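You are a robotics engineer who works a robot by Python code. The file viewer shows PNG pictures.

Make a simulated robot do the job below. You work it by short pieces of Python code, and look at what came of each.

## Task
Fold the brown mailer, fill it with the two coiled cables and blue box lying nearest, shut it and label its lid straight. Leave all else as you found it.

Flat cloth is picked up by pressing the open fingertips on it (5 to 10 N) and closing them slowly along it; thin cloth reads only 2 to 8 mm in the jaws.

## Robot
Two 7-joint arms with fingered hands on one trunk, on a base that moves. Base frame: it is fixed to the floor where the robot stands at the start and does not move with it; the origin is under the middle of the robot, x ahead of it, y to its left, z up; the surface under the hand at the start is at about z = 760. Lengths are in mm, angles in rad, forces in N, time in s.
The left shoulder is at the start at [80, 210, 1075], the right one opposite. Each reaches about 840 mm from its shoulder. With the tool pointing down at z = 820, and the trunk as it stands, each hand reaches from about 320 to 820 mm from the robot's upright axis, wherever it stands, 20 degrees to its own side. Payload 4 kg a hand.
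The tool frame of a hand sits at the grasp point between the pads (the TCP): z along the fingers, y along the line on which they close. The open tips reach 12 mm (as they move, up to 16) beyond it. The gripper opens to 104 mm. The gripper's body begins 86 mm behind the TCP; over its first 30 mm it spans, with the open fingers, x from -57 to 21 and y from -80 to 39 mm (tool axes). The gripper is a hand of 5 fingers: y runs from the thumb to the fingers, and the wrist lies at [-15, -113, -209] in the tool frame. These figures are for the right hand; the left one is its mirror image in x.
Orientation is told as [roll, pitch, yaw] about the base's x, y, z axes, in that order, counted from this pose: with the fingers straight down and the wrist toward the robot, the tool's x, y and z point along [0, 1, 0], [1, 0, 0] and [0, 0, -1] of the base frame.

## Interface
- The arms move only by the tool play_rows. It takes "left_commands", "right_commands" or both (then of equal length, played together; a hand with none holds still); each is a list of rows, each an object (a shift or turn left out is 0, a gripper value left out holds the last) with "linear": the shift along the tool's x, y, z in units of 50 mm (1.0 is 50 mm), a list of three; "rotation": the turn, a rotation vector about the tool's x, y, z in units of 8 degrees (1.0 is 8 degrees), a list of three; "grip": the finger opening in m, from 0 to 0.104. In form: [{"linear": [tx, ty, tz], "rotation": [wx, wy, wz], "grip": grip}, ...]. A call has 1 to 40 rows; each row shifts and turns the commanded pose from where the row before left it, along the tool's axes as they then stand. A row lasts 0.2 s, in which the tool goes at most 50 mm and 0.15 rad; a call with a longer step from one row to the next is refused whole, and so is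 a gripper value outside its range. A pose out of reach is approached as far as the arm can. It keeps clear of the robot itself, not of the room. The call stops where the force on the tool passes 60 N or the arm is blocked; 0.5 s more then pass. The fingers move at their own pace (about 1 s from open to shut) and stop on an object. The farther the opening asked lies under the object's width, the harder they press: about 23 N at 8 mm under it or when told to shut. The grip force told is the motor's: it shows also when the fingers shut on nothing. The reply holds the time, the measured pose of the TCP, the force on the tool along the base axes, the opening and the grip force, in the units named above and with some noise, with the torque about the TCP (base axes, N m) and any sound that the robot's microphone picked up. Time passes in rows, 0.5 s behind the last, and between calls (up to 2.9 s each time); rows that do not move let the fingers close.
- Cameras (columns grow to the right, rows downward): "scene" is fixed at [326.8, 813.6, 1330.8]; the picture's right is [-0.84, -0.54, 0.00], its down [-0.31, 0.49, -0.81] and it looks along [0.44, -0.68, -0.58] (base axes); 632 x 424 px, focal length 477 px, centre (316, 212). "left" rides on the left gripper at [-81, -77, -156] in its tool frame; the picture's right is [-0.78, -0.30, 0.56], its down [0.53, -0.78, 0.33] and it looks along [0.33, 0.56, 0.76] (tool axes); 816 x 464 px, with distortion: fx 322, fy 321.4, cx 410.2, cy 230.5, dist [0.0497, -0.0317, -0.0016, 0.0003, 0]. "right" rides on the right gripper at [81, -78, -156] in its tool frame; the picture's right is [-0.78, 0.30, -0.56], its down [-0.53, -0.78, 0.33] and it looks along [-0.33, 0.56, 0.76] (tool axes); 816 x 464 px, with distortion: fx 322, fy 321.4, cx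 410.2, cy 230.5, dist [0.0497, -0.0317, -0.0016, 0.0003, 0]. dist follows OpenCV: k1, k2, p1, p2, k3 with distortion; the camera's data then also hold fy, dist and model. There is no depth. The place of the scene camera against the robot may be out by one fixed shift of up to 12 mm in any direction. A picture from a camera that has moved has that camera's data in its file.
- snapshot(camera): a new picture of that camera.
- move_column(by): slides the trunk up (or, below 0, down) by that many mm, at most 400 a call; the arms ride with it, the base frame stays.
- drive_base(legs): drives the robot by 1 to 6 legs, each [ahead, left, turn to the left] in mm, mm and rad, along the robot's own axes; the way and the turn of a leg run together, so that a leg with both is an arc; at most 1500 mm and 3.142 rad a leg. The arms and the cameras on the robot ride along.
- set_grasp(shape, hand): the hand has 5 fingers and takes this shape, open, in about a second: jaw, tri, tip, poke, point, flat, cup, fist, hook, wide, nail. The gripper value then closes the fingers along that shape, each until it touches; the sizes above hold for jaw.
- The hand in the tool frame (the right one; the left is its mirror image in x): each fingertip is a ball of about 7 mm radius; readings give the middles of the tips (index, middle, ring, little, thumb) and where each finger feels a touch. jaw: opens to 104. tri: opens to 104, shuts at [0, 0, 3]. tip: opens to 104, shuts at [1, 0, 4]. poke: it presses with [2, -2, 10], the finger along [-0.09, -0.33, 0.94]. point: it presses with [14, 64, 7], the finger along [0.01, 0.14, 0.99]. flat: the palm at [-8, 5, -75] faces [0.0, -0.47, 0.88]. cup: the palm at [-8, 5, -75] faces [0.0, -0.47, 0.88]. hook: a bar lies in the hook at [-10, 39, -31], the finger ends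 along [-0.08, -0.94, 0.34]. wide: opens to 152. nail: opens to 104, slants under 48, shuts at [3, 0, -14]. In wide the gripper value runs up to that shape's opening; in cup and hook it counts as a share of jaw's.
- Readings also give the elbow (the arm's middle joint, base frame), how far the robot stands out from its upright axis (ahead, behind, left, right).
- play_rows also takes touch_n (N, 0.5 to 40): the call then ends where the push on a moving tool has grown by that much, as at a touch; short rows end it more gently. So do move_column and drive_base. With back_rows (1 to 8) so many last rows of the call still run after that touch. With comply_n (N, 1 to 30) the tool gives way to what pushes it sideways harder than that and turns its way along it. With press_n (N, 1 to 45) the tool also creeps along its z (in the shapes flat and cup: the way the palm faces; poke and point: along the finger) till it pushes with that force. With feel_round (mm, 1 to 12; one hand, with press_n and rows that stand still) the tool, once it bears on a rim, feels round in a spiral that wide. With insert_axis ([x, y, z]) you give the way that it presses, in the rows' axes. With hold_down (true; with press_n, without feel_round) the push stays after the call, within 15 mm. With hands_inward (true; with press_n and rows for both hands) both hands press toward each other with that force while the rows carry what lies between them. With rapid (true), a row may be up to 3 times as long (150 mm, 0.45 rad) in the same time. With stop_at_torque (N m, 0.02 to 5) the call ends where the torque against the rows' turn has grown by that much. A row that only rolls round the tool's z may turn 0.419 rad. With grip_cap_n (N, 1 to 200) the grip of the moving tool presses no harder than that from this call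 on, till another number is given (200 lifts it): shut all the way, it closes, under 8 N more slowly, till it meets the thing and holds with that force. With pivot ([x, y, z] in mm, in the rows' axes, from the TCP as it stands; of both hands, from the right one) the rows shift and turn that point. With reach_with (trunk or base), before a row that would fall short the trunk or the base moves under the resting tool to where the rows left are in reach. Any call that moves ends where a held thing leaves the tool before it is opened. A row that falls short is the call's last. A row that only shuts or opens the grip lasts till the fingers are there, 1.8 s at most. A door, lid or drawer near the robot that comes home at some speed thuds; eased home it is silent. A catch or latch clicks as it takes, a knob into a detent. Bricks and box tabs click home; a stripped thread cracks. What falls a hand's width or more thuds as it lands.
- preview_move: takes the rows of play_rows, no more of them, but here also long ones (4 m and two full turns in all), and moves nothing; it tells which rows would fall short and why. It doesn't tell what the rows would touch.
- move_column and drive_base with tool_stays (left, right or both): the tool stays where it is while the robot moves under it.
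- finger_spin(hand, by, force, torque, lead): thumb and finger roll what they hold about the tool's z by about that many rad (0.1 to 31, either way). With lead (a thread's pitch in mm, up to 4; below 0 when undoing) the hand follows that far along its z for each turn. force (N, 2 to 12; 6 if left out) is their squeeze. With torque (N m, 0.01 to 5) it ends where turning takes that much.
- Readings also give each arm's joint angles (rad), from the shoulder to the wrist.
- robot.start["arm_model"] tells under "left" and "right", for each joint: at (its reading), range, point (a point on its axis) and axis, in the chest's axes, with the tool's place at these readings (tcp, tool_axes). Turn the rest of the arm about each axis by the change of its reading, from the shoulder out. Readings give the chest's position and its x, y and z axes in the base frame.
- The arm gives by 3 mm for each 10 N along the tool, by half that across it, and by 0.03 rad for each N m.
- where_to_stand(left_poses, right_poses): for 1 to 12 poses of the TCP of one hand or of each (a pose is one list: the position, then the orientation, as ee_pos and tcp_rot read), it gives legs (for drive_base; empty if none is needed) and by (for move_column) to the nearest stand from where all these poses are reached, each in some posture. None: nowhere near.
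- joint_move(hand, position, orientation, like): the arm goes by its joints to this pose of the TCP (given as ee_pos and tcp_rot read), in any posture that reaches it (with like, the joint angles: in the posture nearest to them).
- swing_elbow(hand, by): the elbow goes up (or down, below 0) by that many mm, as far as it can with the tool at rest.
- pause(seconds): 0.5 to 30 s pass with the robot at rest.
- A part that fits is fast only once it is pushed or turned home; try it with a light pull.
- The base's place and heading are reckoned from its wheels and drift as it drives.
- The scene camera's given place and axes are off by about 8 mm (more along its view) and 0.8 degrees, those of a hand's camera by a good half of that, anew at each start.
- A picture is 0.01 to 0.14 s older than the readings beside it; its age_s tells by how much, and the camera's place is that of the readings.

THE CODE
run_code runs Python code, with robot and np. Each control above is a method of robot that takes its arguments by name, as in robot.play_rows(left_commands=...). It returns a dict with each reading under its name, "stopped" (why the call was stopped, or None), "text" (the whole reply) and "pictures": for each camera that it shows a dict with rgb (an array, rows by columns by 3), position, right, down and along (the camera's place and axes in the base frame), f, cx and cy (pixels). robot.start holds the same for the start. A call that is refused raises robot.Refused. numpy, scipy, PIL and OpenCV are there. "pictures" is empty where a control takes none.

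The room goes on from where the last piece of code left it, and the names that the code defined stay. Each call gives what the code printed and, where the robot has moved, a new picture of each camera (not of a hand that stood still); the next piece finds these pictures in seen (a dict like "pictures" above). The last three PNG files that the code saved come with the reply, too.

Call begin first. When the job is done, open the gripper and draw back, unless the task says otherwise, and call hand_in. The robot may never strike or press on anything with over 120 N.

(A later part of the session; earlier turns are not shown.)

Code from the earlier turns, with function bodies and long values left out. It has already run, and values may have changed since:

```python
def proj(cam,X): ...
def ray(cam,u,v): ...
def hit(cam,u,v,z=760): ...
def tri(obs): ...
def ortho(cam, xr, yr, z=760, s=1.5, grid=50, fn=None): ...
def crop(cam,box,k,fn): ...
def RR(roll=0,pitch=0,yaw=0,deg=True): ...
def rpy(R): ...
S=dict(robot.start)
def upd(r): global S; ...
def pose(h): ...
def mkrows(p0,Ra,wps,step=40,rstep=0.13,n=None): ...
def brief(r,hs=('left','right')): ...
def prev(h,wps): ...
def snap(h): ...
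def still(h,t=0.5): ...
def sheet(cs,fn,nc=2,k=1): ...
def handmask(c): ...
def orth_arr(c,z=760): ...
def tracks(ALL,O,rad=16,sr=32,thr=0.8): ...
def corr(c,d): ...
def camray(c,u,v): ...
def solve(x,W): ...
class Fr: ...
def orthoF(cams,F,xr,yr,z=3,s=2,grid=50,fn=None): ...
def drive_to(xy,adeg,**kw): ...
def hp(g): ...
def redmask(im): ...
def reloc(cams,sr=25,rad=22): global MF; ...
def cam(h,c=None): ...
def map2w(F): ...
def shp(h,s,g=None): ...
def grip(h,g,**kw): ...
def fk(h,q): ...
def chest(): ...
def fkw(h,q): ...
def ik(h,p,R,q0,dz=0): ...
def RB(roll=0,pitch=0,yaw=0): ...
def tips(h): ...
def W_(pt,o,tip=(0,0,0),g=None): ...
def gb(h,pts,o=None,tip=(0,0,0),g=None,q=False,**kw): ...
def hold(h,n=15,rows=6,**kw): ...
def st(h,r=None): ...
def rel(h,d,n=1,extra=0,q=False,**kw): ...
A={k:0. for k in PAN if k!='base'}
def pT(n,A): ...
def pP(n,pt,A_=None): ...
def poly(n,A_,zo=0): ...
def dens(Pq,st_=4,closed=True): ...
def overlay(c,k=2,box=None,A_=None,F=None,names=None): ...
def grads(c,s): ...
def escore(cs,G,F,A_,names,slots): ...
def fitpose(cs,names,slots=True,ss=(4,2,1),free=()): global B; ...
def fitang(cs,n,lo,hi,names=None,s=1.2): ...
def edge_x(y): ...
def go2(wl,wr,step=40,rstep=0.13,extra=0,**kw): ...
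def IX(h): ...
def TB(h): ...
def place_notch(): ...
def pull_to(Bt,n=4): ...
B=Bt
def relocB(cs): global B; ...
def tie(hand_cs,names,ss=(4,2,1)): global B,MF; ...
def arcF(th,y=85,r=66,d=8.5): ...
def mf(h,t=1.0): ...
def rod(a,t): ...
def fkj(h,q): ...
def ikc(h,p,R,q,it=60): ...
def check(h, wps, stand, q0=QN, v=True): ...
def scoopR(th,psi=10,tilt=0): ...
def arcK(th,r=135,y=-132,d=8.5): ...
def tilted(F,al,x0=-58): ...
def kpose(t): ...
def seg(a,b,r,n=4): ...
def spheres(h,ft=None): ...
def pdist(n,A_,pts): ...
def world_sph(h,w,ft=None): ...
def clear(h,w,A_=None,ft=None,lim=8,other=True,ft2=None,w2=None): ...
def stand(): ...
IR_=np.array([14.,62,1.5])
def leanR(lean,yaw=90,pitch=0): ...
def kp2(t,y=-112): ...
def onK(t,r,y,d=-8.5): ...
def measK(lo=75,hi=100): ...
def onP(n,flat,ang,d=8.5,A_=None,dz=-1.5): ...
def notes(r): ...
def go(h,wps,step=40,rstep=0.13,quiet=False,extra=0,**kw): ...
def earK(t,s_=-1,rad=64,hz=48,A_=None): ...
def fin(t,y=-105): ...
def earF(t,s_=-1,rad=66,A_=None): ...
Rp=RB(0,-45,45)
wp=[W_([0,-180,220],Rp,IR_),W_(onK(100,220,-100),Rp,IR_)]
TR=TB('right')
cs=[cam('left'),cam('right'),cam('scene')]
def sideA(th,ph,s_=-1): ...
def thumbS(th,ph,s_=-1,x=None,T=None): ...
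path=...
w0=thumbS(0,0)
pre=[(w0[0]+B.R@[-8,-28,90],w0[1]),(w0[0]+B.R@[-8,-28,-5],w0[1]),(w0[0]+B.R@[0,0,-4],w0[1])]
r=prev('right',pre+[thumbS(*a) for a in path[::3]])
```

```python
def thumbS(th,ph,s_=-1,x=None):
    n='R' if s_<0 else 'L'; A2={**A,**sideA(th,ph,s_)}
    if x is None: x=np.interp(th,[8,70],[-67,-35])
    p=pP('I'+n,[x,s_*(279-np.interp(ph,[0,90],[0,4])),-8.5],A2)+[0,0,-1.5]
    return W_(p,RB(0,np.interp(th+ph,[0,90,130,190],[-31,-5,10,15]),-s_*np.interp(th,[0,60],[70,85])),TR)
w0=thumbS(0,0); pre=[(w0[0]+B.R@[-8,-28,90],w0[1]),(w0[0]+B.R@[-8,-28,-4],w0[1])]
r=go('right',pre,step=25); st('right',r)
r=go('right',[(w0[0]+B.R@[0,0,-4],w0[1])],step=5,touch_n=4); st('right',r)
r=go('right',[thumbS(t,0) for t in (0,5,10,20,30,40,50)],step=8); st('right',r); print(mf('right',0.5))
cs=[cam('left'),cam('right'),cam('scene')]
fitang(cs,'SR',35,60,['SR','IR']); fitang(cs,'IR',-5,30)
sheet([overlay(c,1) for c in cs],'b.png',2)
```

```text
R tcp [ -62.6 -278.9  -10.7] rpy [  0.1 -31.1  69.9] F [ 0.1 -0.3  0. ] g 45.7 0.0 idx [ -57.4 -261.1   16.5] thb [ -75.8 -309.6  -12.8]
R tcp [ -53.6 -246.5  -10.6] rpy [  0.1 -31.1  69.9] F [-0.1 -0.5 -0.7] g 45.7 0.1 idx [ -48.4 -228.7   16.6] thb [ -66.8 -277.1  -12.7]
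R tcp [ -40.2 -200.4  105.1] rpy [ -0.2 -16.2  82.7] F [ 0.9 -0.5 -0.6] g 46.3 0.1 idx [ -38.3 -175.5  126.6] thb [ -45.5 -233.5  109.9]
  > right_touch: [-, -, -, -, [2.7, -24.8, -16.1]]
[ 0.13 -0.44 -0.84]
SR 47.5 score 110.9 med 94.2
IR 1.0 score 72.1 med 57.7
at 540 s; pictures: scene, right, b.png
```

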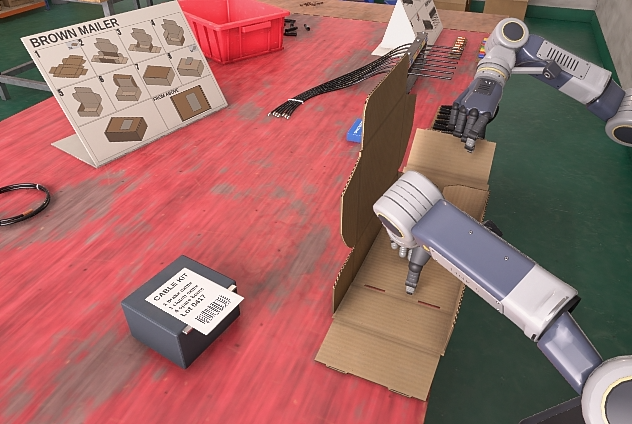

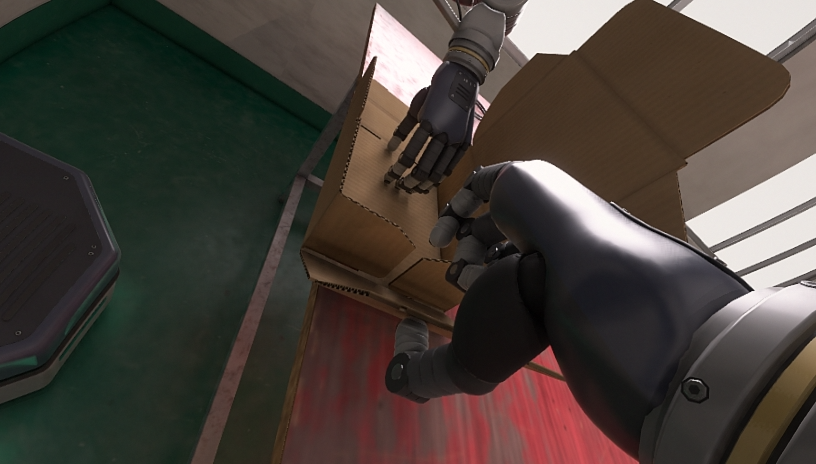

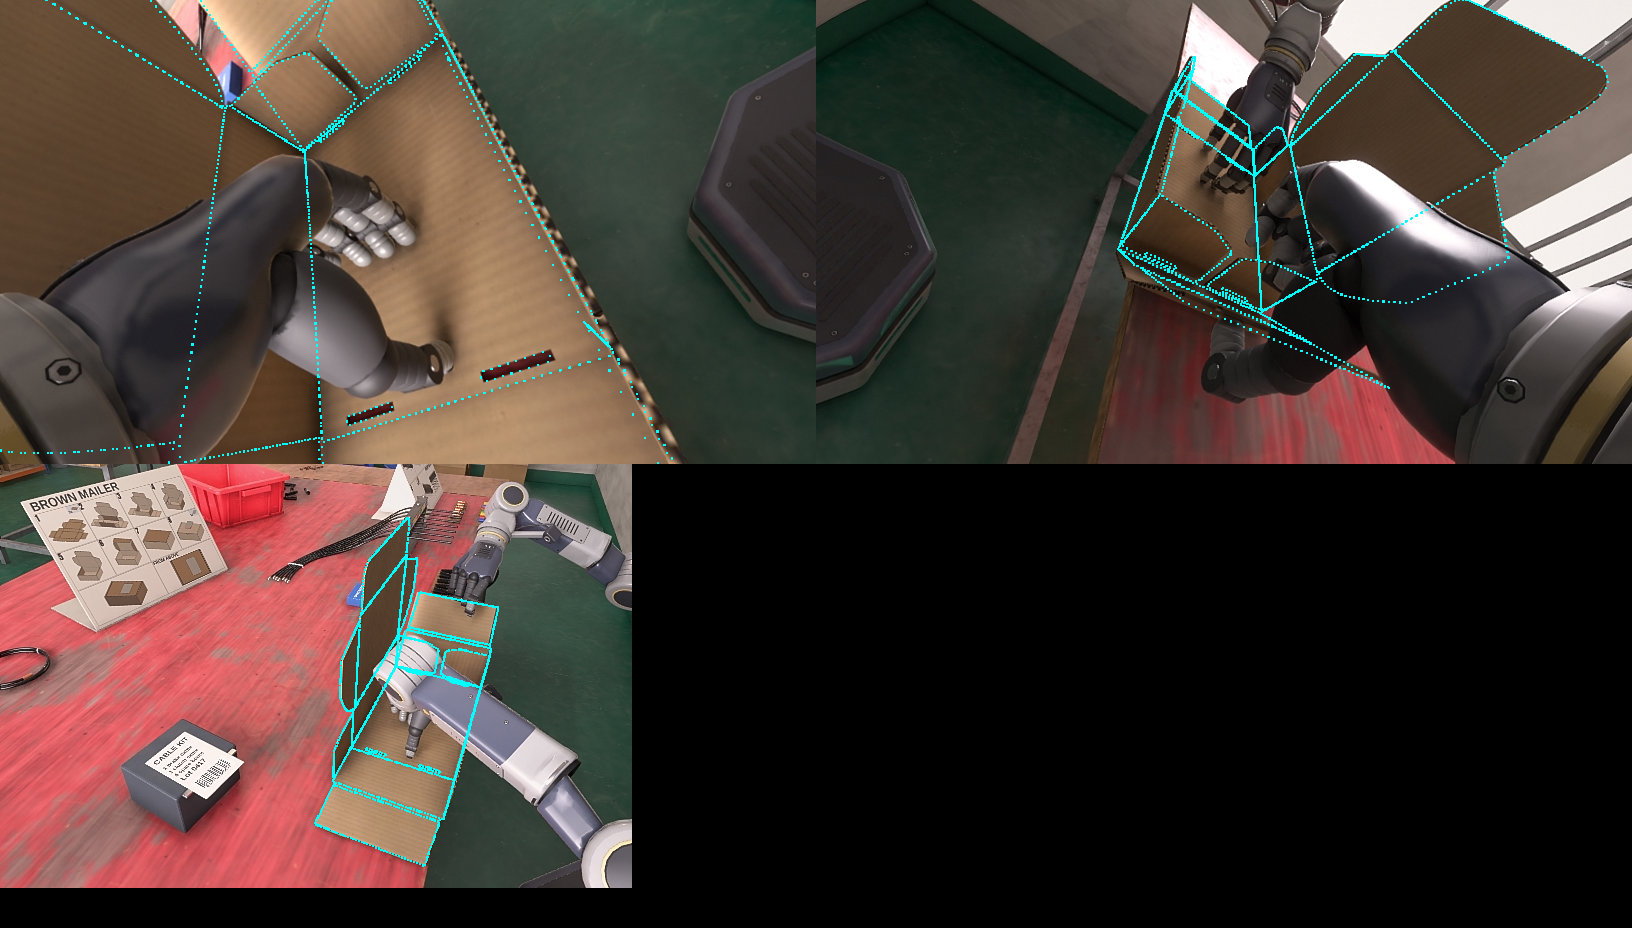

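```python
grip('right',24); TR=TB('right'); print(TR)
A['IR']=0
for th,ph in ((90,60),(90,80),(90,100)): print(th,ph,clear('right',thumbS(th,ph),sideA(th,ph)))
r=go('right',[thumbS(t,0) for t in (56,62,70,80,90)]+[thumbS(90,12)],step=5,touch_n=4); st('right',r); print(mf('right',0.5))
cs=[cam('left'),cam('right'),cam('scene')]
fitang(cs,'SR',70,100,['SR']); fitang(cs,'IR',-5,40)
sheet([overlay(c,1) for c in cs],'b.png',2)
```

```text
[  1.9 -24.3 -14.2]
90 60 {'thb-IR': 6, 'thbT-IR': -1}
90 80 {'thb-IR': 4, 'thbT-IR': -1, 'OTHER idx-palm': 6}
90 100 {'thb-IR': 1, 'thbT-IR': -1, 'OTHER idx-idx': 1}
R tcp [-29.8 -97.  136.4] rpy [ 0.1 -0.9 84.8] F [-0.4 -1.1 -1.4] g 23.7 0.0 idx [-31.1 -77.8 150.8] thb [ -33.6 -117.   150.7]
  > right_touch: [-, -, -, -, [0.0, -13.0, -9.5]]
[ 0.19 -0.82  0.05]
SR 88.5 score 80.0 med 53.4
IR 17.5 score 70.1 med 45.6
at 548 s; pictures: scene, right, b.png
```

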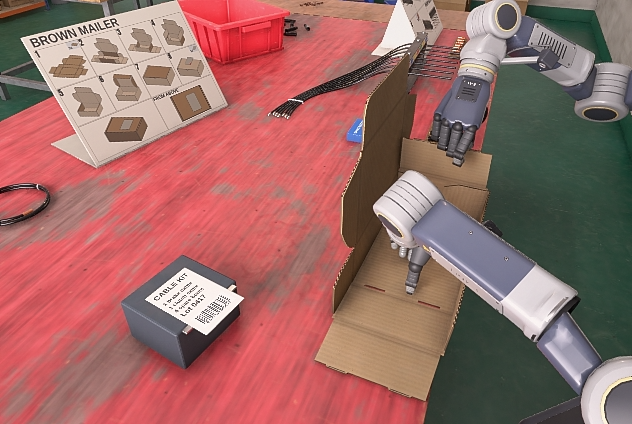

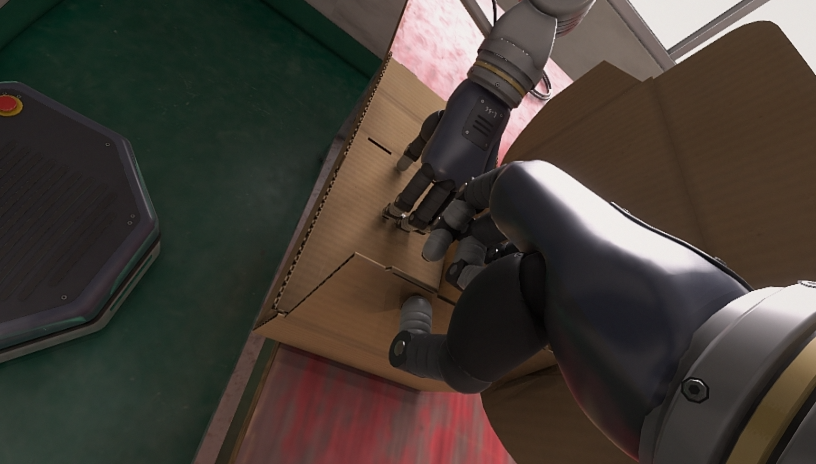

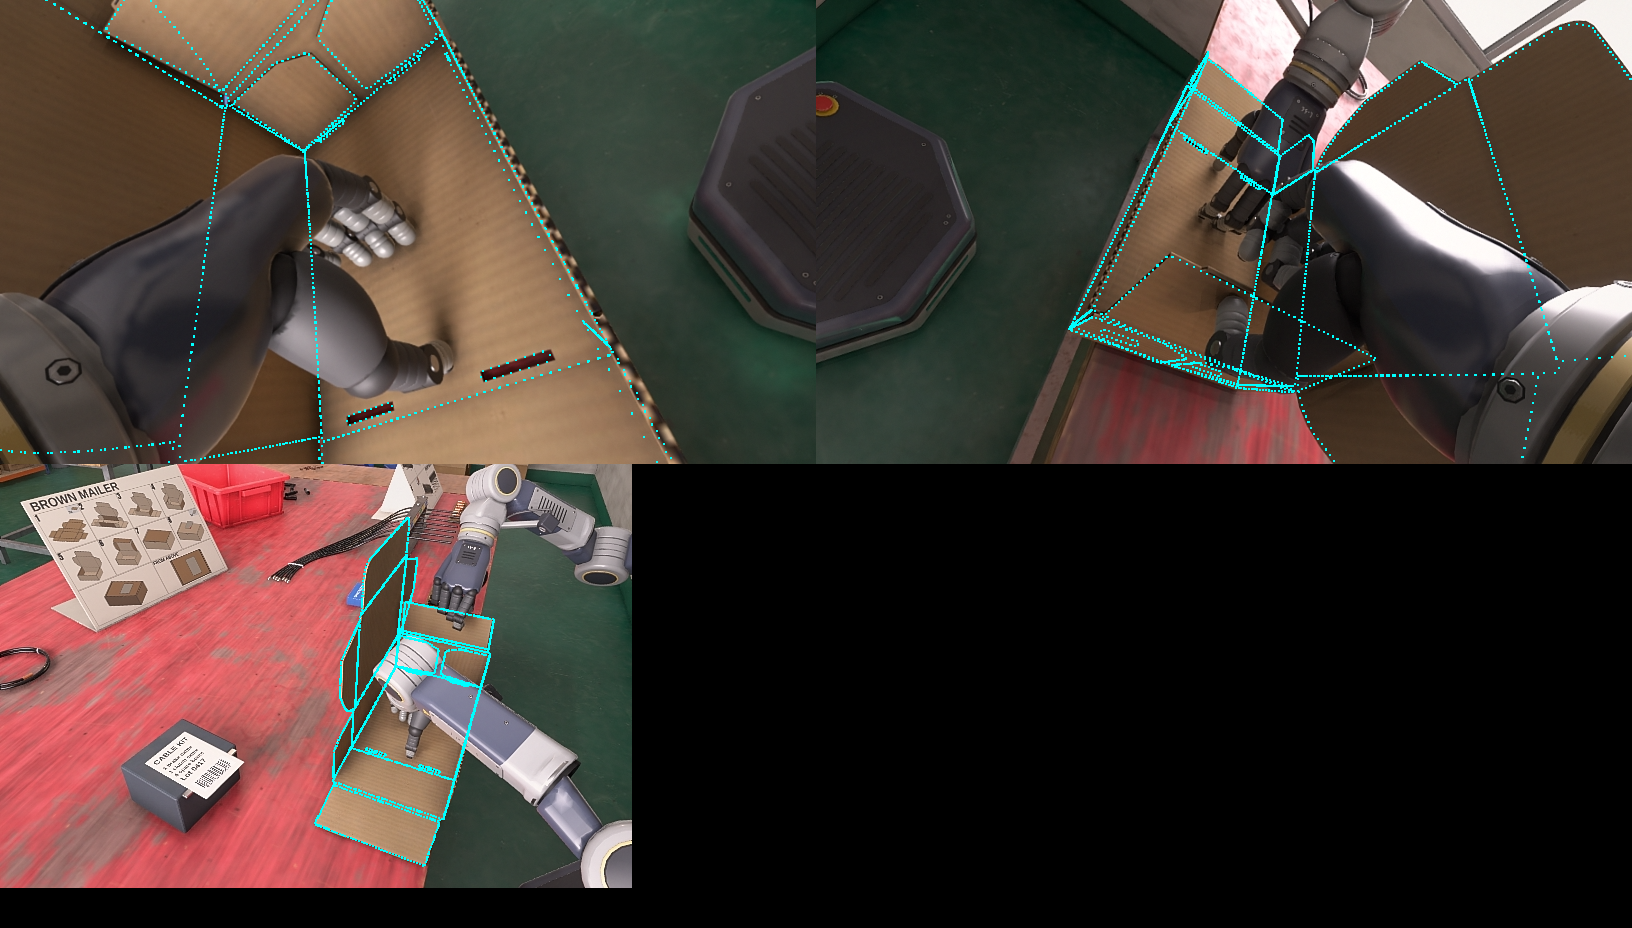

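```python
TR=TB('right'); print(TR)
def thumbS(th,ph,s_=-1,x=None):
    n='R' if s_<0 else 'L'; A2={**A,**sideA(th,ph,s_)}
    if x is None: x=np.interp(th,[8,70],[-67,-35])
    p=pP('I'+n,[x,s_*(279-np.interp(ph,[0,90],[0,10])),-8.5],A2)+[0,0,-1.5]
    return W_(p,RB(0,np.interp(th+ph,[0,90,130,190],[-31,-5,8,12]),-s_*np.interp(th,[0,60],[70,85])),TR)
for th,ph in ((90,60),(90,80),(90,100)): print(th,ph,clear('right',thumbS(th,ph),sideA(th,ph)))
r=go('right',[thumbS(90,p) for p in (25,40,55,70,85,98)],step=5,touch_n=6); st('right',r); print(mf('right',0.5))
cs=[cam('left'),cam('right'),cam('scene')]
A.update(sideA(90,98)); fitang(cs,'SR',70,100,['SR']); fitang(cs,'IR',20,80)
sheet([overlay(c,1) for c in cs],'b.png',2)
```

```text
[  2.  -20.1 -14.6]
90 60 {'ring-IR': 7, 'thb-IR': 6, 'thbT-IR': -1}
90 80 {'thb-IR': 4, 'thbT-IR': -1, 'OTHER idx-palm': 16}
90 100 {'thb-IR': 1, 'thbT-IR': -1, 'OTHER idx-idx': 9}
R tcp [-30.8 -49.5  64.5] rpy [-0.6 12.3 85. ] F [-0.3  0.8  1.8] g 23.7 0.1 idx [-32.  -27.6  74.2] thb [-35.6 -65.3  83.2]
  > right_touch: [-, -, -, -, [-1.1, -13.3, -6.7]]
[-0.48  0.52  1.71]
SR 89.5 score 54.6 med 42.5
IR 49.5 score 78.2 med 42.3
at 554 s; pictures: scene, right, b.png
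```

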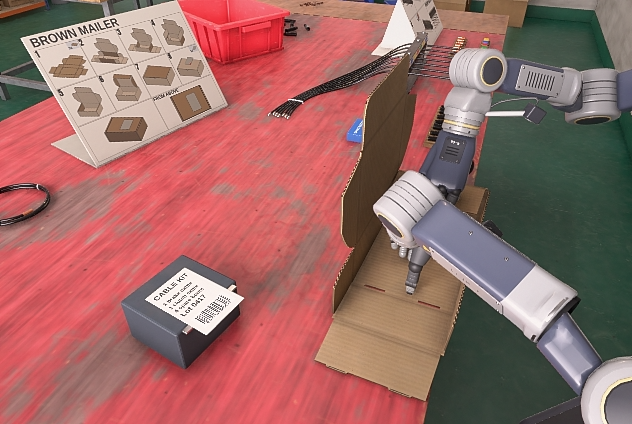

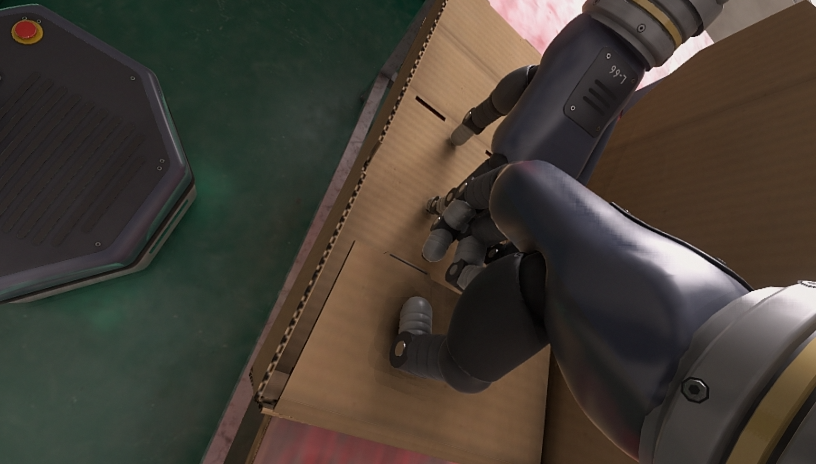

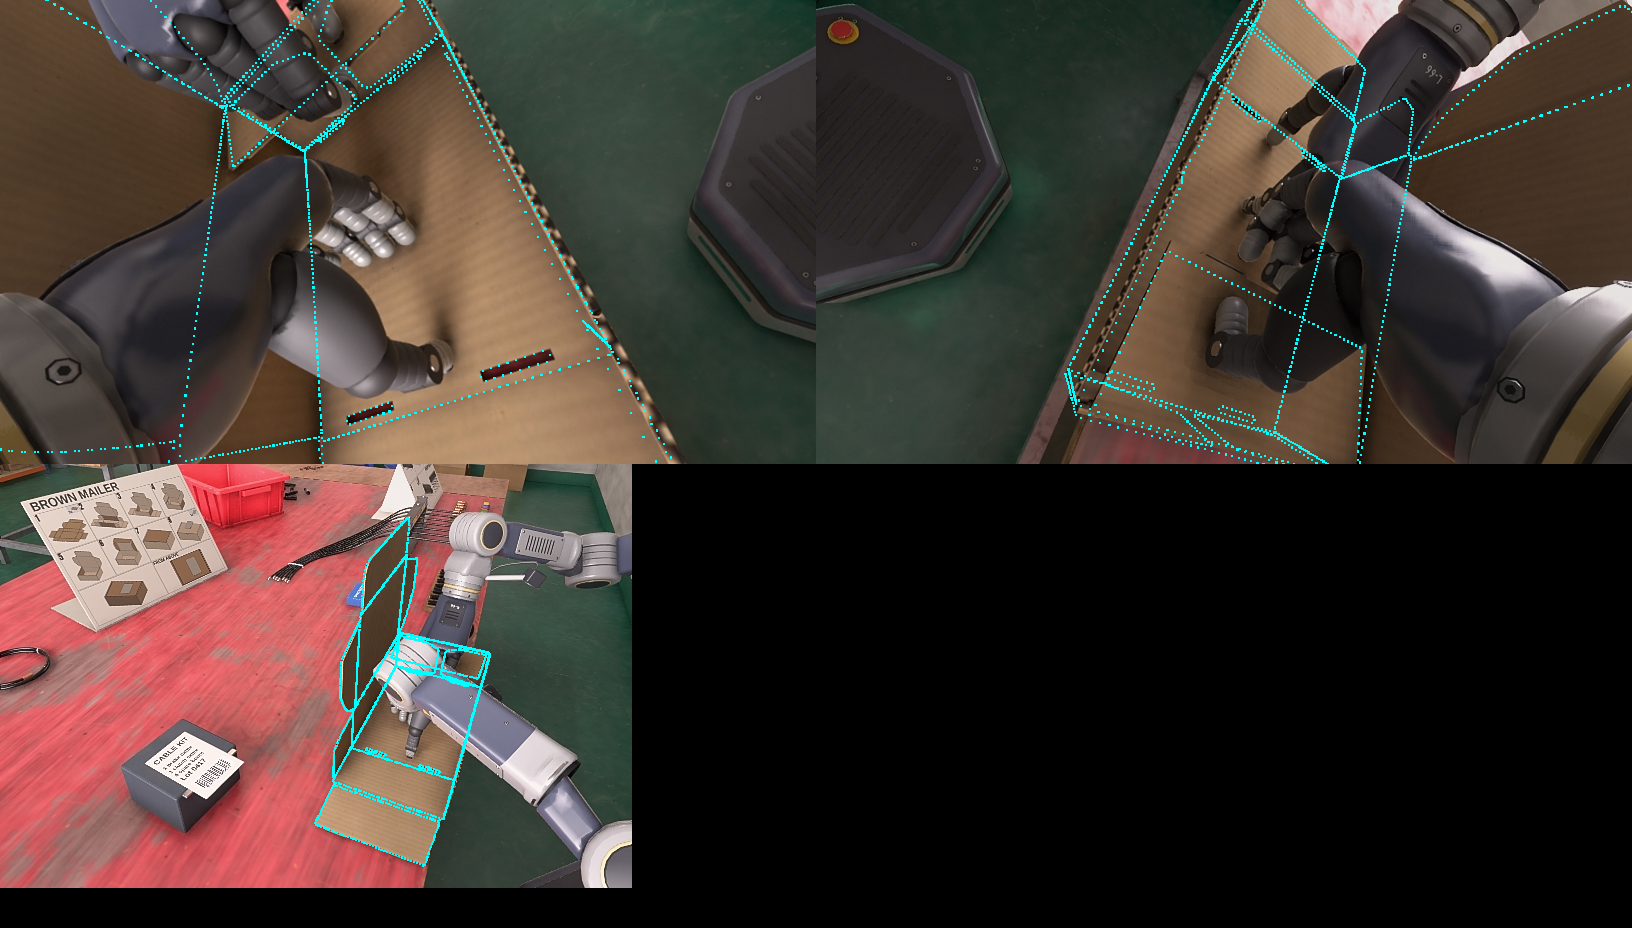

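```python
r=go('right',[thumbS(*a) for a in ((90,85),(88,72),(78,66),(68,62),(58,55))],step=6); st('right',r)
rel('right',[0,-40,60],3,q=True)
shp('right','jaw',104)
gb('right',[-30,-215,200],(0,-20,80)); upd(robot.pause(seconds=0.5))
cs=[cam('left'),cam('right'),cam('scene')]
def fitside(cs,s_,th_r=(45,95),ph_r=(40,130)):
    n='R' if s_<0 else 'L'; G=[grads(c,1.3) for c in cs]; best=(0,)
    for th in np.arange(*th_r,2.):
        for ph in np.arange(*ph_r,3.):
            v=escore(cs,G,B,{**A,**sideA(th,ph,s_)},['S'+n,'I'+n],False)
            if v>best[0]: best=(v,th,ph)
    A.update(sideA(best[1],best[2],s_)); print('side',best)
fitside(cs,-1)
sheet([overlay(c,1) for c in cs],'b.png',2)
```

```text
R tcp [ -40.2 -137.2  116.3] rpy [ 0.3  2.3 84. ] F [ 0.4 -1.   0.7] g 23.7 0.0 idx [ -40.8 -117.9  129.1] thb [ -43.9 -156.2  131.3]
right jaw 104 [[6.0, 60.2, 3.8], [-10.8, 59.0, 4.0], [-26.5, 58.7, -0.7], [-41.6, 54.2, -18.5], [0.4, -59.2, 2.0]] 96.9
R tcp [ -28.  -214.1  199.7] rpy [  0.  -20.1  80.5] F [ 0.4 -0.4 -1. ] g 96.9 0.1 idx [ -24.4 -156.1  216.8] thb [ -37.5 -268.2  177.5]
side (np.float64(130.98873647300474), np.float64(59.0), np.float64(52.0))
at 565 s; pictures: scene, right, b.png
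```

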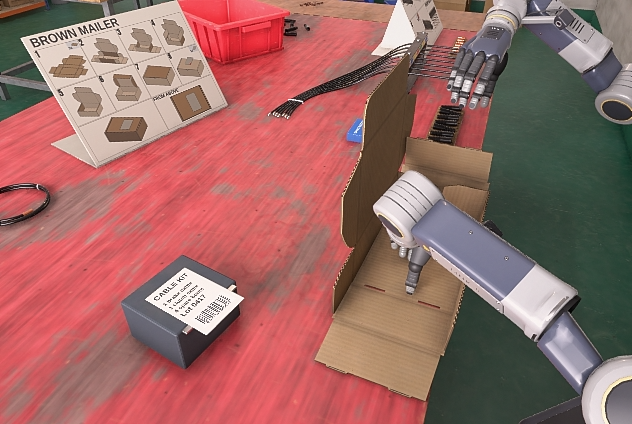

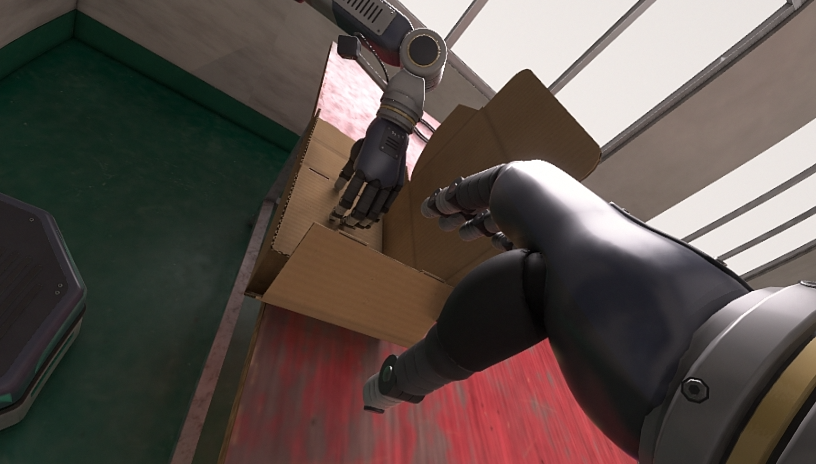

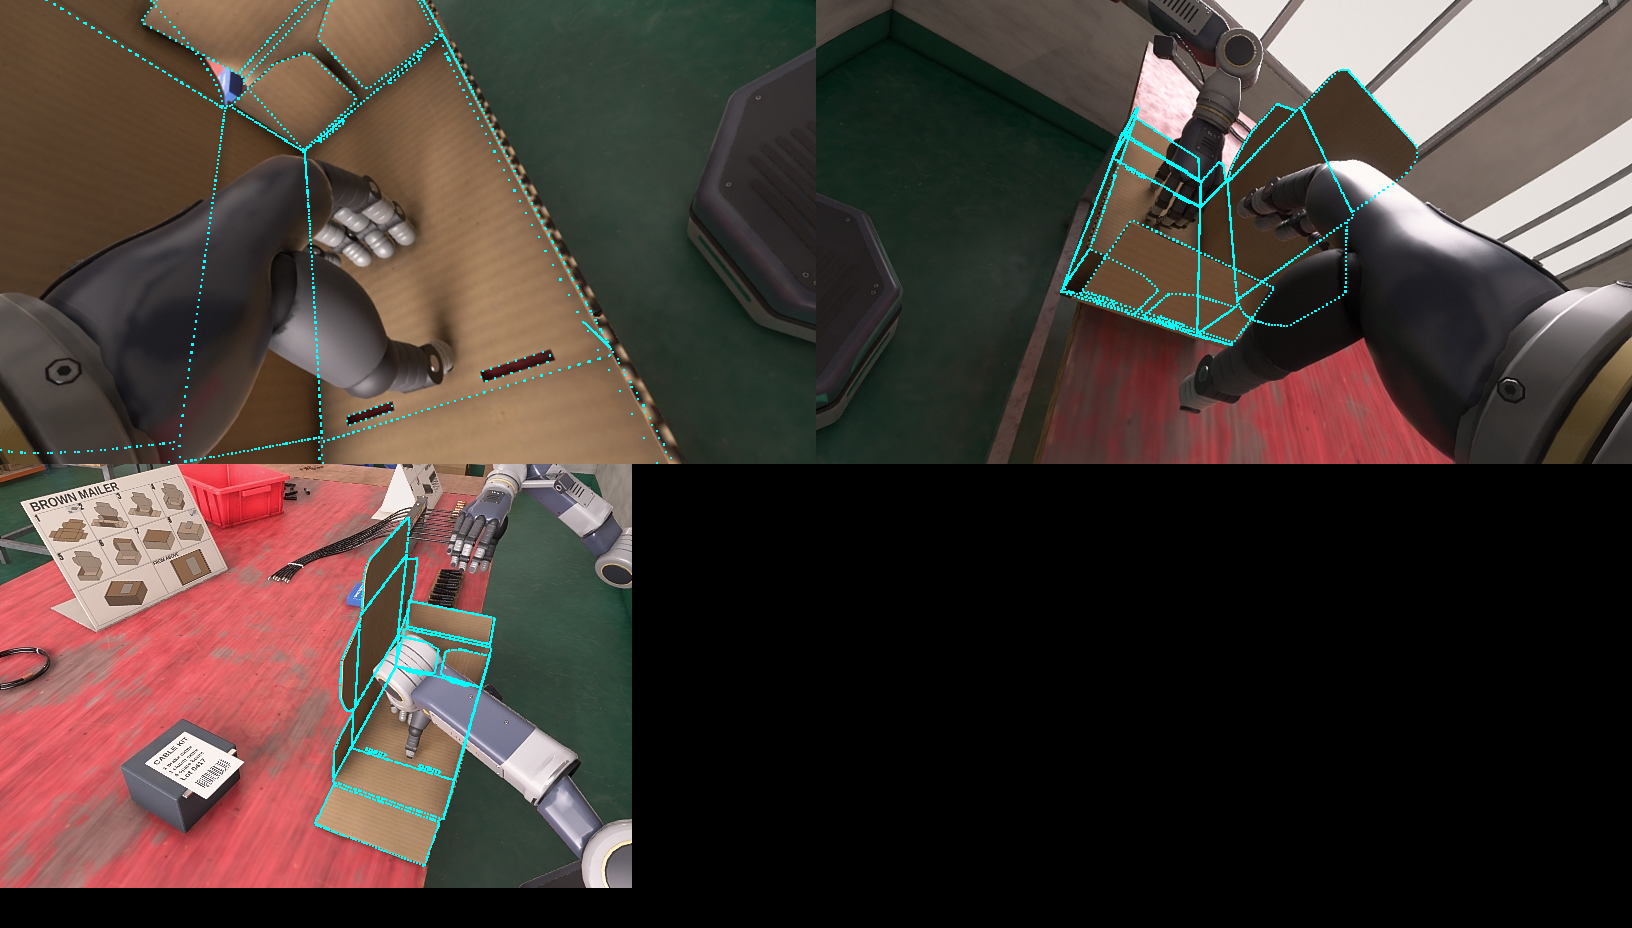

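```python
grip('right',66); FT66=np.array(S['right_fingertips']); print(FT66)
def ftj(g,h='right'):
    a=np.array([[6,7,4],[-11,7,4],[-27,8,0],[-42,10,-12],[0,-8,3.]]);b=np.array([[6,59,3],[-11,59,4],[-28,60,0],[-43,57,-19],[0,-60,2.]])
    f=a+(b-a)*g/104; return f*([1,1,1] if h=='right' else [-1,1,1])
def rollP(th,ph,s_=-1,x=-12,rf=58,back=0):
    h='right' if s_<0 else 'left'; n='R' if s_<0 else 'L'; A2={**A,**sideA(th,ph,s_)}
    f=pP('I'+n,[x+11,s_*(213+rf),-8.5-back],A2)+[0,0,-1.5]
    pit=np.interp(ph,[50,95,120,145,165],[-33,-30,-18,-8,0])
    g=66 if ph<=95 else max(0,min(66,(136.5-s_*f[1])/np.cos(np.radians(pit))-15))
    return W_(f,RB(0,pit,-s_*88),ftj(g,h)[1],g)
path=[(59,52),(70,52),(80,52),(90,52),(90,66),(90,80),(90,95),(90,108),(90,120),(90,133),(90,145),(90,156),(90,166),(90,174)]
for a in path:
    w=rollP(*a); print(a,round(w[2]),clear('right',w,sideA(*a),ft=ftj(w[2]),lim=4))
w0=rollP(59,52,back=15); print(clear('right',w0))
r=prev('right',[w0]+[rollP(*a) for a in path[::2]])
```

```text
[[  5.7  40.2   4.3]
 [-10.8  39.8   3.5]
 [-27.2  40.2   0.4]
 [-42.1  42.4 -12.4]
 [ -0.3 -40.5   2.6]]
(59, 52) 66 {'idx-IR': 4, 'idxT-IR': -1, 'midT-IR': -1, 'ringT-IR': 3}
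(70, 52) 66 {'idxT-IR': -1, 'midT-IR': -1, 'ringT-IR': 3}
(80, 52) 66 {'idxT-IR': -1, 'midT-IR': -1, 'ringT-IR': 3}
(90, 52) 66 {'idxT-IR': -1, 'midT-IR': -1, 'ringT-IR': 3}
(90, 66) 66 {'idxT-IR': -1, 'midT-IR': -1, 'ringT-IR': 3}
(90, 80) 66 {'thbT-eFR': -1, 'thbT-SR': 2, 'idxT-IR': -1, 'midT-IR': -1, 'ringT-IR': 3}
(90, 95) 66 {'thbT-eFR': -3, 'thbT-SR': -1, 'idxT-IR': -1, 'midT-IR': -1, 'ringT-IR': 2}
(90, 108) 63 {'thbT-eFR': -2, 'thbT-SR': 0, 'idxT-IR': -1, 'midT-IR': -1, 'ringT-IR': 2}
(90, 120) 57 {'thbT-eFR': -2, 'thbT-SR': 0, 'idxT-IR': -1, 'midT-IR': -1, 'ringT-IR': 2}
(90, 133) 49 {'thb-eFR': 4, 'thbT-eFR': -2, 'thbT-SR': 0, 'idxT-IR': 0, 'midT-IR': -1, 'ringT-IR': 2}
(90, 145) 40 {'thb-eFR': 3, 'thbT-eFR': -3, 'thbT-SR': 0, 'idxT-IR': 0, 'midT-IR': -1, 'ringT-IR': 1}
(90, 156) 31 {'thb-eFR': 3, 'thbT-eFR': -3, 'thbT-SR': 0, 'idxT-IR': 0, 'midT-IR': -1, 'ringT-IR': 1}
(90, 166) 22 {'thb-eFR': 3, 'thbT-eFR': -3, 'thbT-SR': 0, 'idxT-IR': 0, 'midT-IR': 0, 'ringT-IR': 1}
(90, 174) 14 {'thb-eFR': 3, 'thbT-eFR': -3, 'thbT-SR': 0, 'idxT-IR': 0, 'midT-IR': 0, 'ringT-IR': 1, 'litT-IR': 3}
{}
every row is in reach
right fingertips at the last pose, as now bent (base frame): [[507.0, 86.0, 789.0], [524.0, 88.0, 789.0], [540.0, 91.0, 793.0], [555.0, 94.0, 805.0], [522.0, 7.0, 790.0]]
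at 568 s; pictures: scene, right
```

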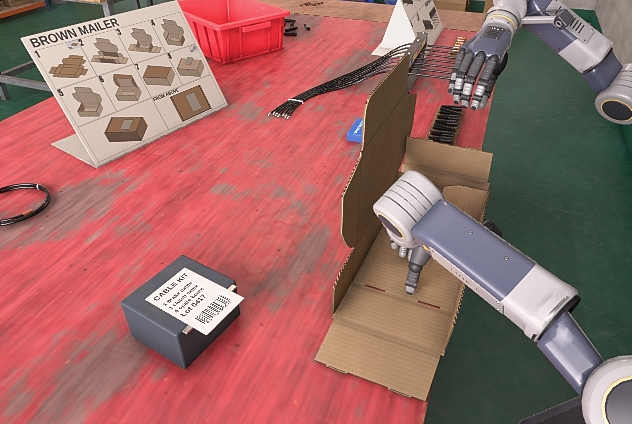

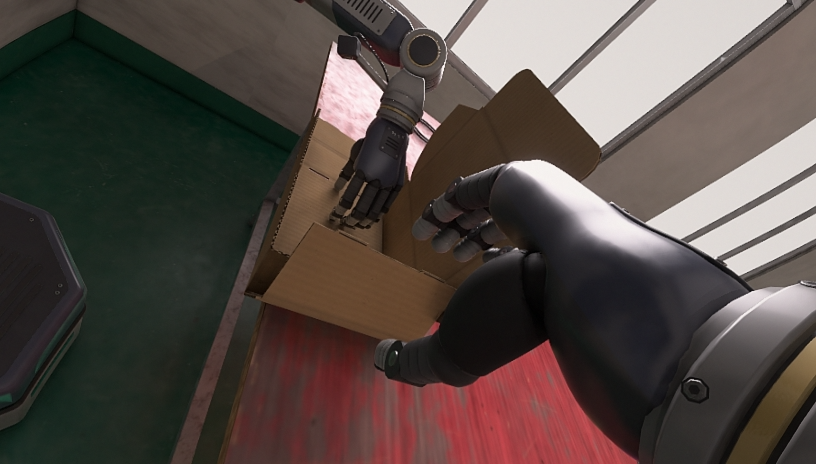

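```python
w0=rollP(59,52,back=15)
r=go('right',[(w0[0]+B.R@[0,-20,30],w0[1]),w0[:2]],step=20); st('right')
r=go('right',[rollP(*a)[:2] for a in path[:7]],step=6,touch_n=6); st('right',r); print(mf('right',0.5))
if not r['stopped']:
    r=go('right',[rollP(*a) for a in ((90,110),(90,121),(90,133))],step=3,rstep=0.04); st('right',r); print(mf('right',0.5))
cs=[cam('left'),cam('right'),cam('scene')]
A.update(sideA(90,133))
sheet([overlay(c,1) for c in cs],'b.png',2)
```

```text
R tcp [ -13.3 -205.9  119.3] rpy [ -0.1 -32.9  88. ] F [-0.1  0.1  0.2] g 65.8 0.2 idx [ -17.8 -169.7  137.5] thb [ -14.2 -238.5   95.1]
R tcp [ -11.5 -101.6   68.9] rpy [  0.2 -29.9  87.9] F [-0.5 -0.8  2.2] g 66.4 0.0 idx [-15.8 -64.5  85.2] thb [ -12.5 -135.5   46.5]
  > right_touch: [-, [-11.3, 41.1, 12.4], -, -, [-0.1, -35.2, 6.9]]
[-0.24 -0.13  1.88]
R tcp [ -14.5 -106.7   45. ] rpy [  0.  -12.7  88. ] F [ 0.7 -1.1  3.5] g 46.1 3.4 idx [-19.  -76.4  47.8] thb [ -15.8 -135.6   36.3]
  > right_touch: [[4.6, 25.9, 8.2], [-11.5, 27.1, 8.1], -, -, [0.5, -24.5, 3.9]]
[ 0.57 -0.78  3.53]
at 579 s; pictures: scene, right, b.png
```

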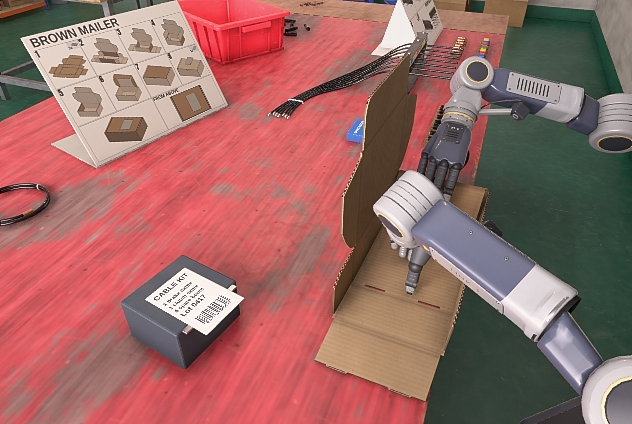

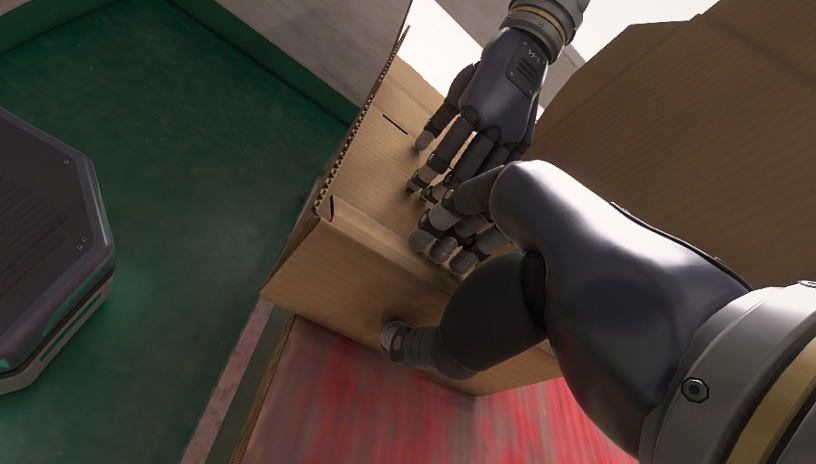

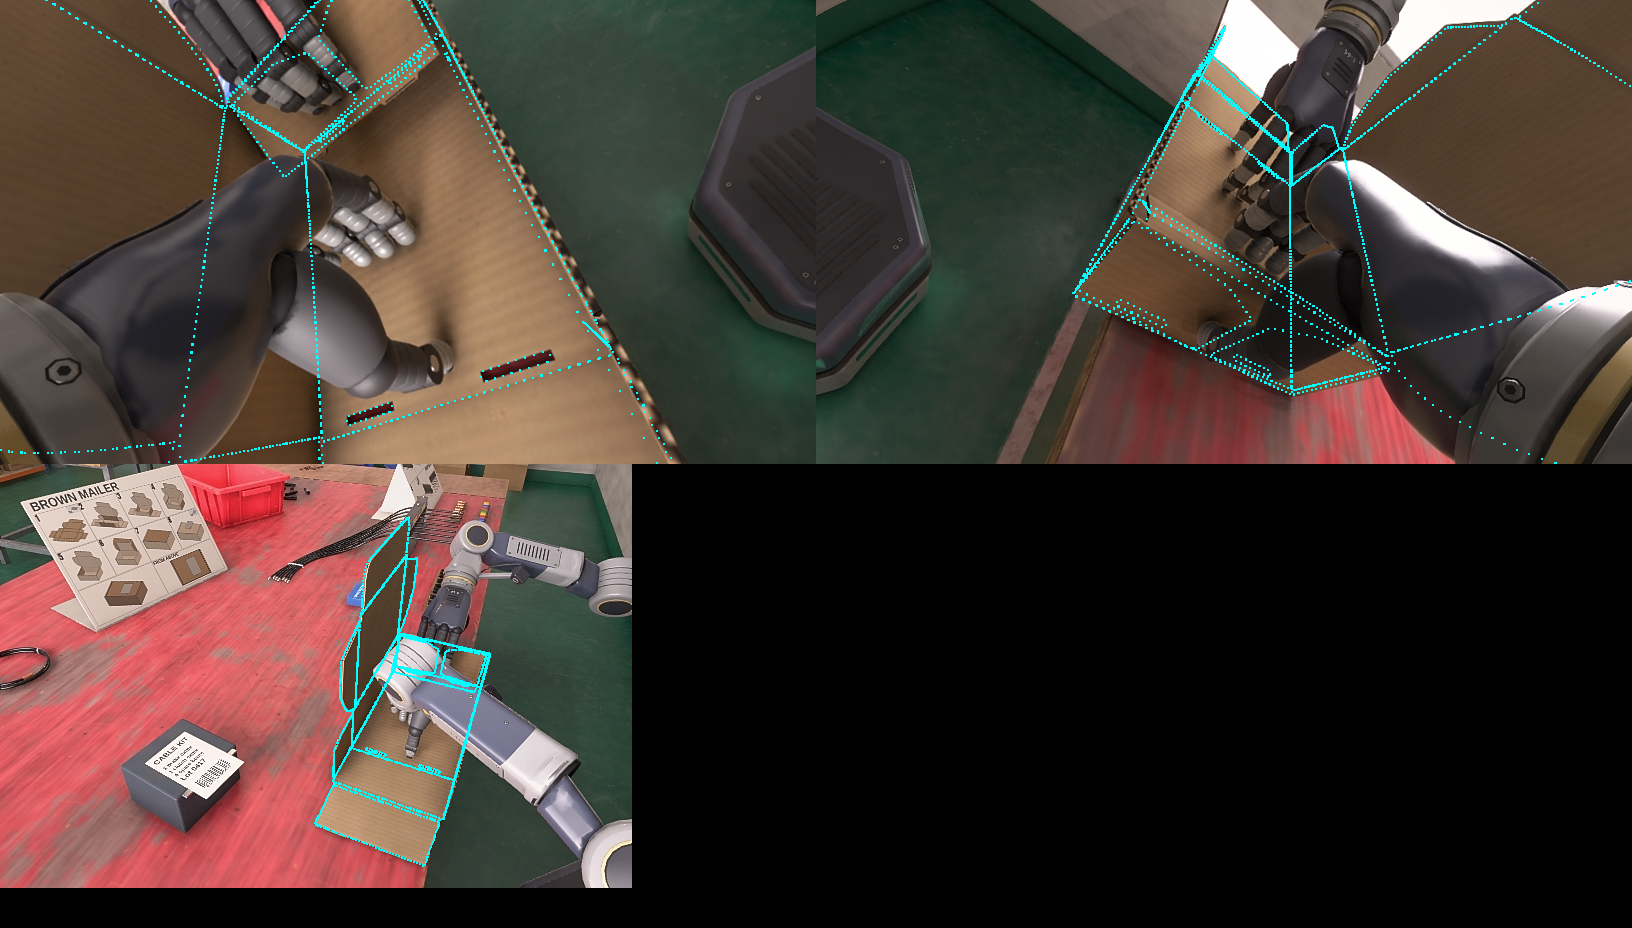

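```python
r=go('right',[rollP(*a) for a in ((90,145),(90,156),(90,166))],step=2.5,rstep=0.03); st('right',r); print(mf('right',0.5))
w=rollP(90,174); r=go('right',[w],step=1.5); st('right',r)
w=rollP(90,180); r=go('right',[(w[0],w[1],0)],step=1.0,extra=4); st('right',r)
cs=[cam('left'),cam('right'),cam('scene')]
A.update(sideA(90,180))
crop(cs[0],(200,0,520,220),4,'a.png')
sheet([overlay(c,1) for c in cs],'b.png',2)
```

```text
R tcp [ -12.5 -116.6   32.8] rpy [-0.1 -0.3 87.9] F [-2.6 -2.9  8.7] g 25.9 16.9 idx [-19.  -98.2  30. ] thb [ -14.2 -133.5   30.8]
  > right_touch: [[6.2, 13.9, 5.0], [-10.6, 15.5, 4.9], -, -, [1.4, -11.3, 1.5]]
[-1.84 -1.86  8.52]
R tcp [ -13.5 -117.5   32.1] rpy [-0.5 -0.3 88.3] F [-1.4  3.  18.8] g 23.1 22.9 idx [-18.  -99.5  28.9] thb [ -14.3 -133.    29.2]
  > right_touch: [[5.8, 13.5, 4.9], [-10.8, 14.7, 6.3], [-26.9, 14.0, 0.6], -, [1.0, -10.2, 1.1]]
R tcp [ -13.6 -119.5   31.4] rpy [-0.7 -0.9 88.4] F [-1.7 10.2 29. ] g 23.2 22.9 idx [ -18.9 -100.4   27.9] thb [ -15.3 -134.1   30.6]
  > right_mean force: [-3.35, 9.11, 29.71]
  > right_touch: [[6.1, 15.1, 4.7], [-11.7, 15.7, 6.2], [-27.3, 14.7, 0.9], [-43.3, 12.0, -10.3], [1.0, -9.3, 1.2]]
at 586 s; pictures: scene, right, a.png, b.png
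```

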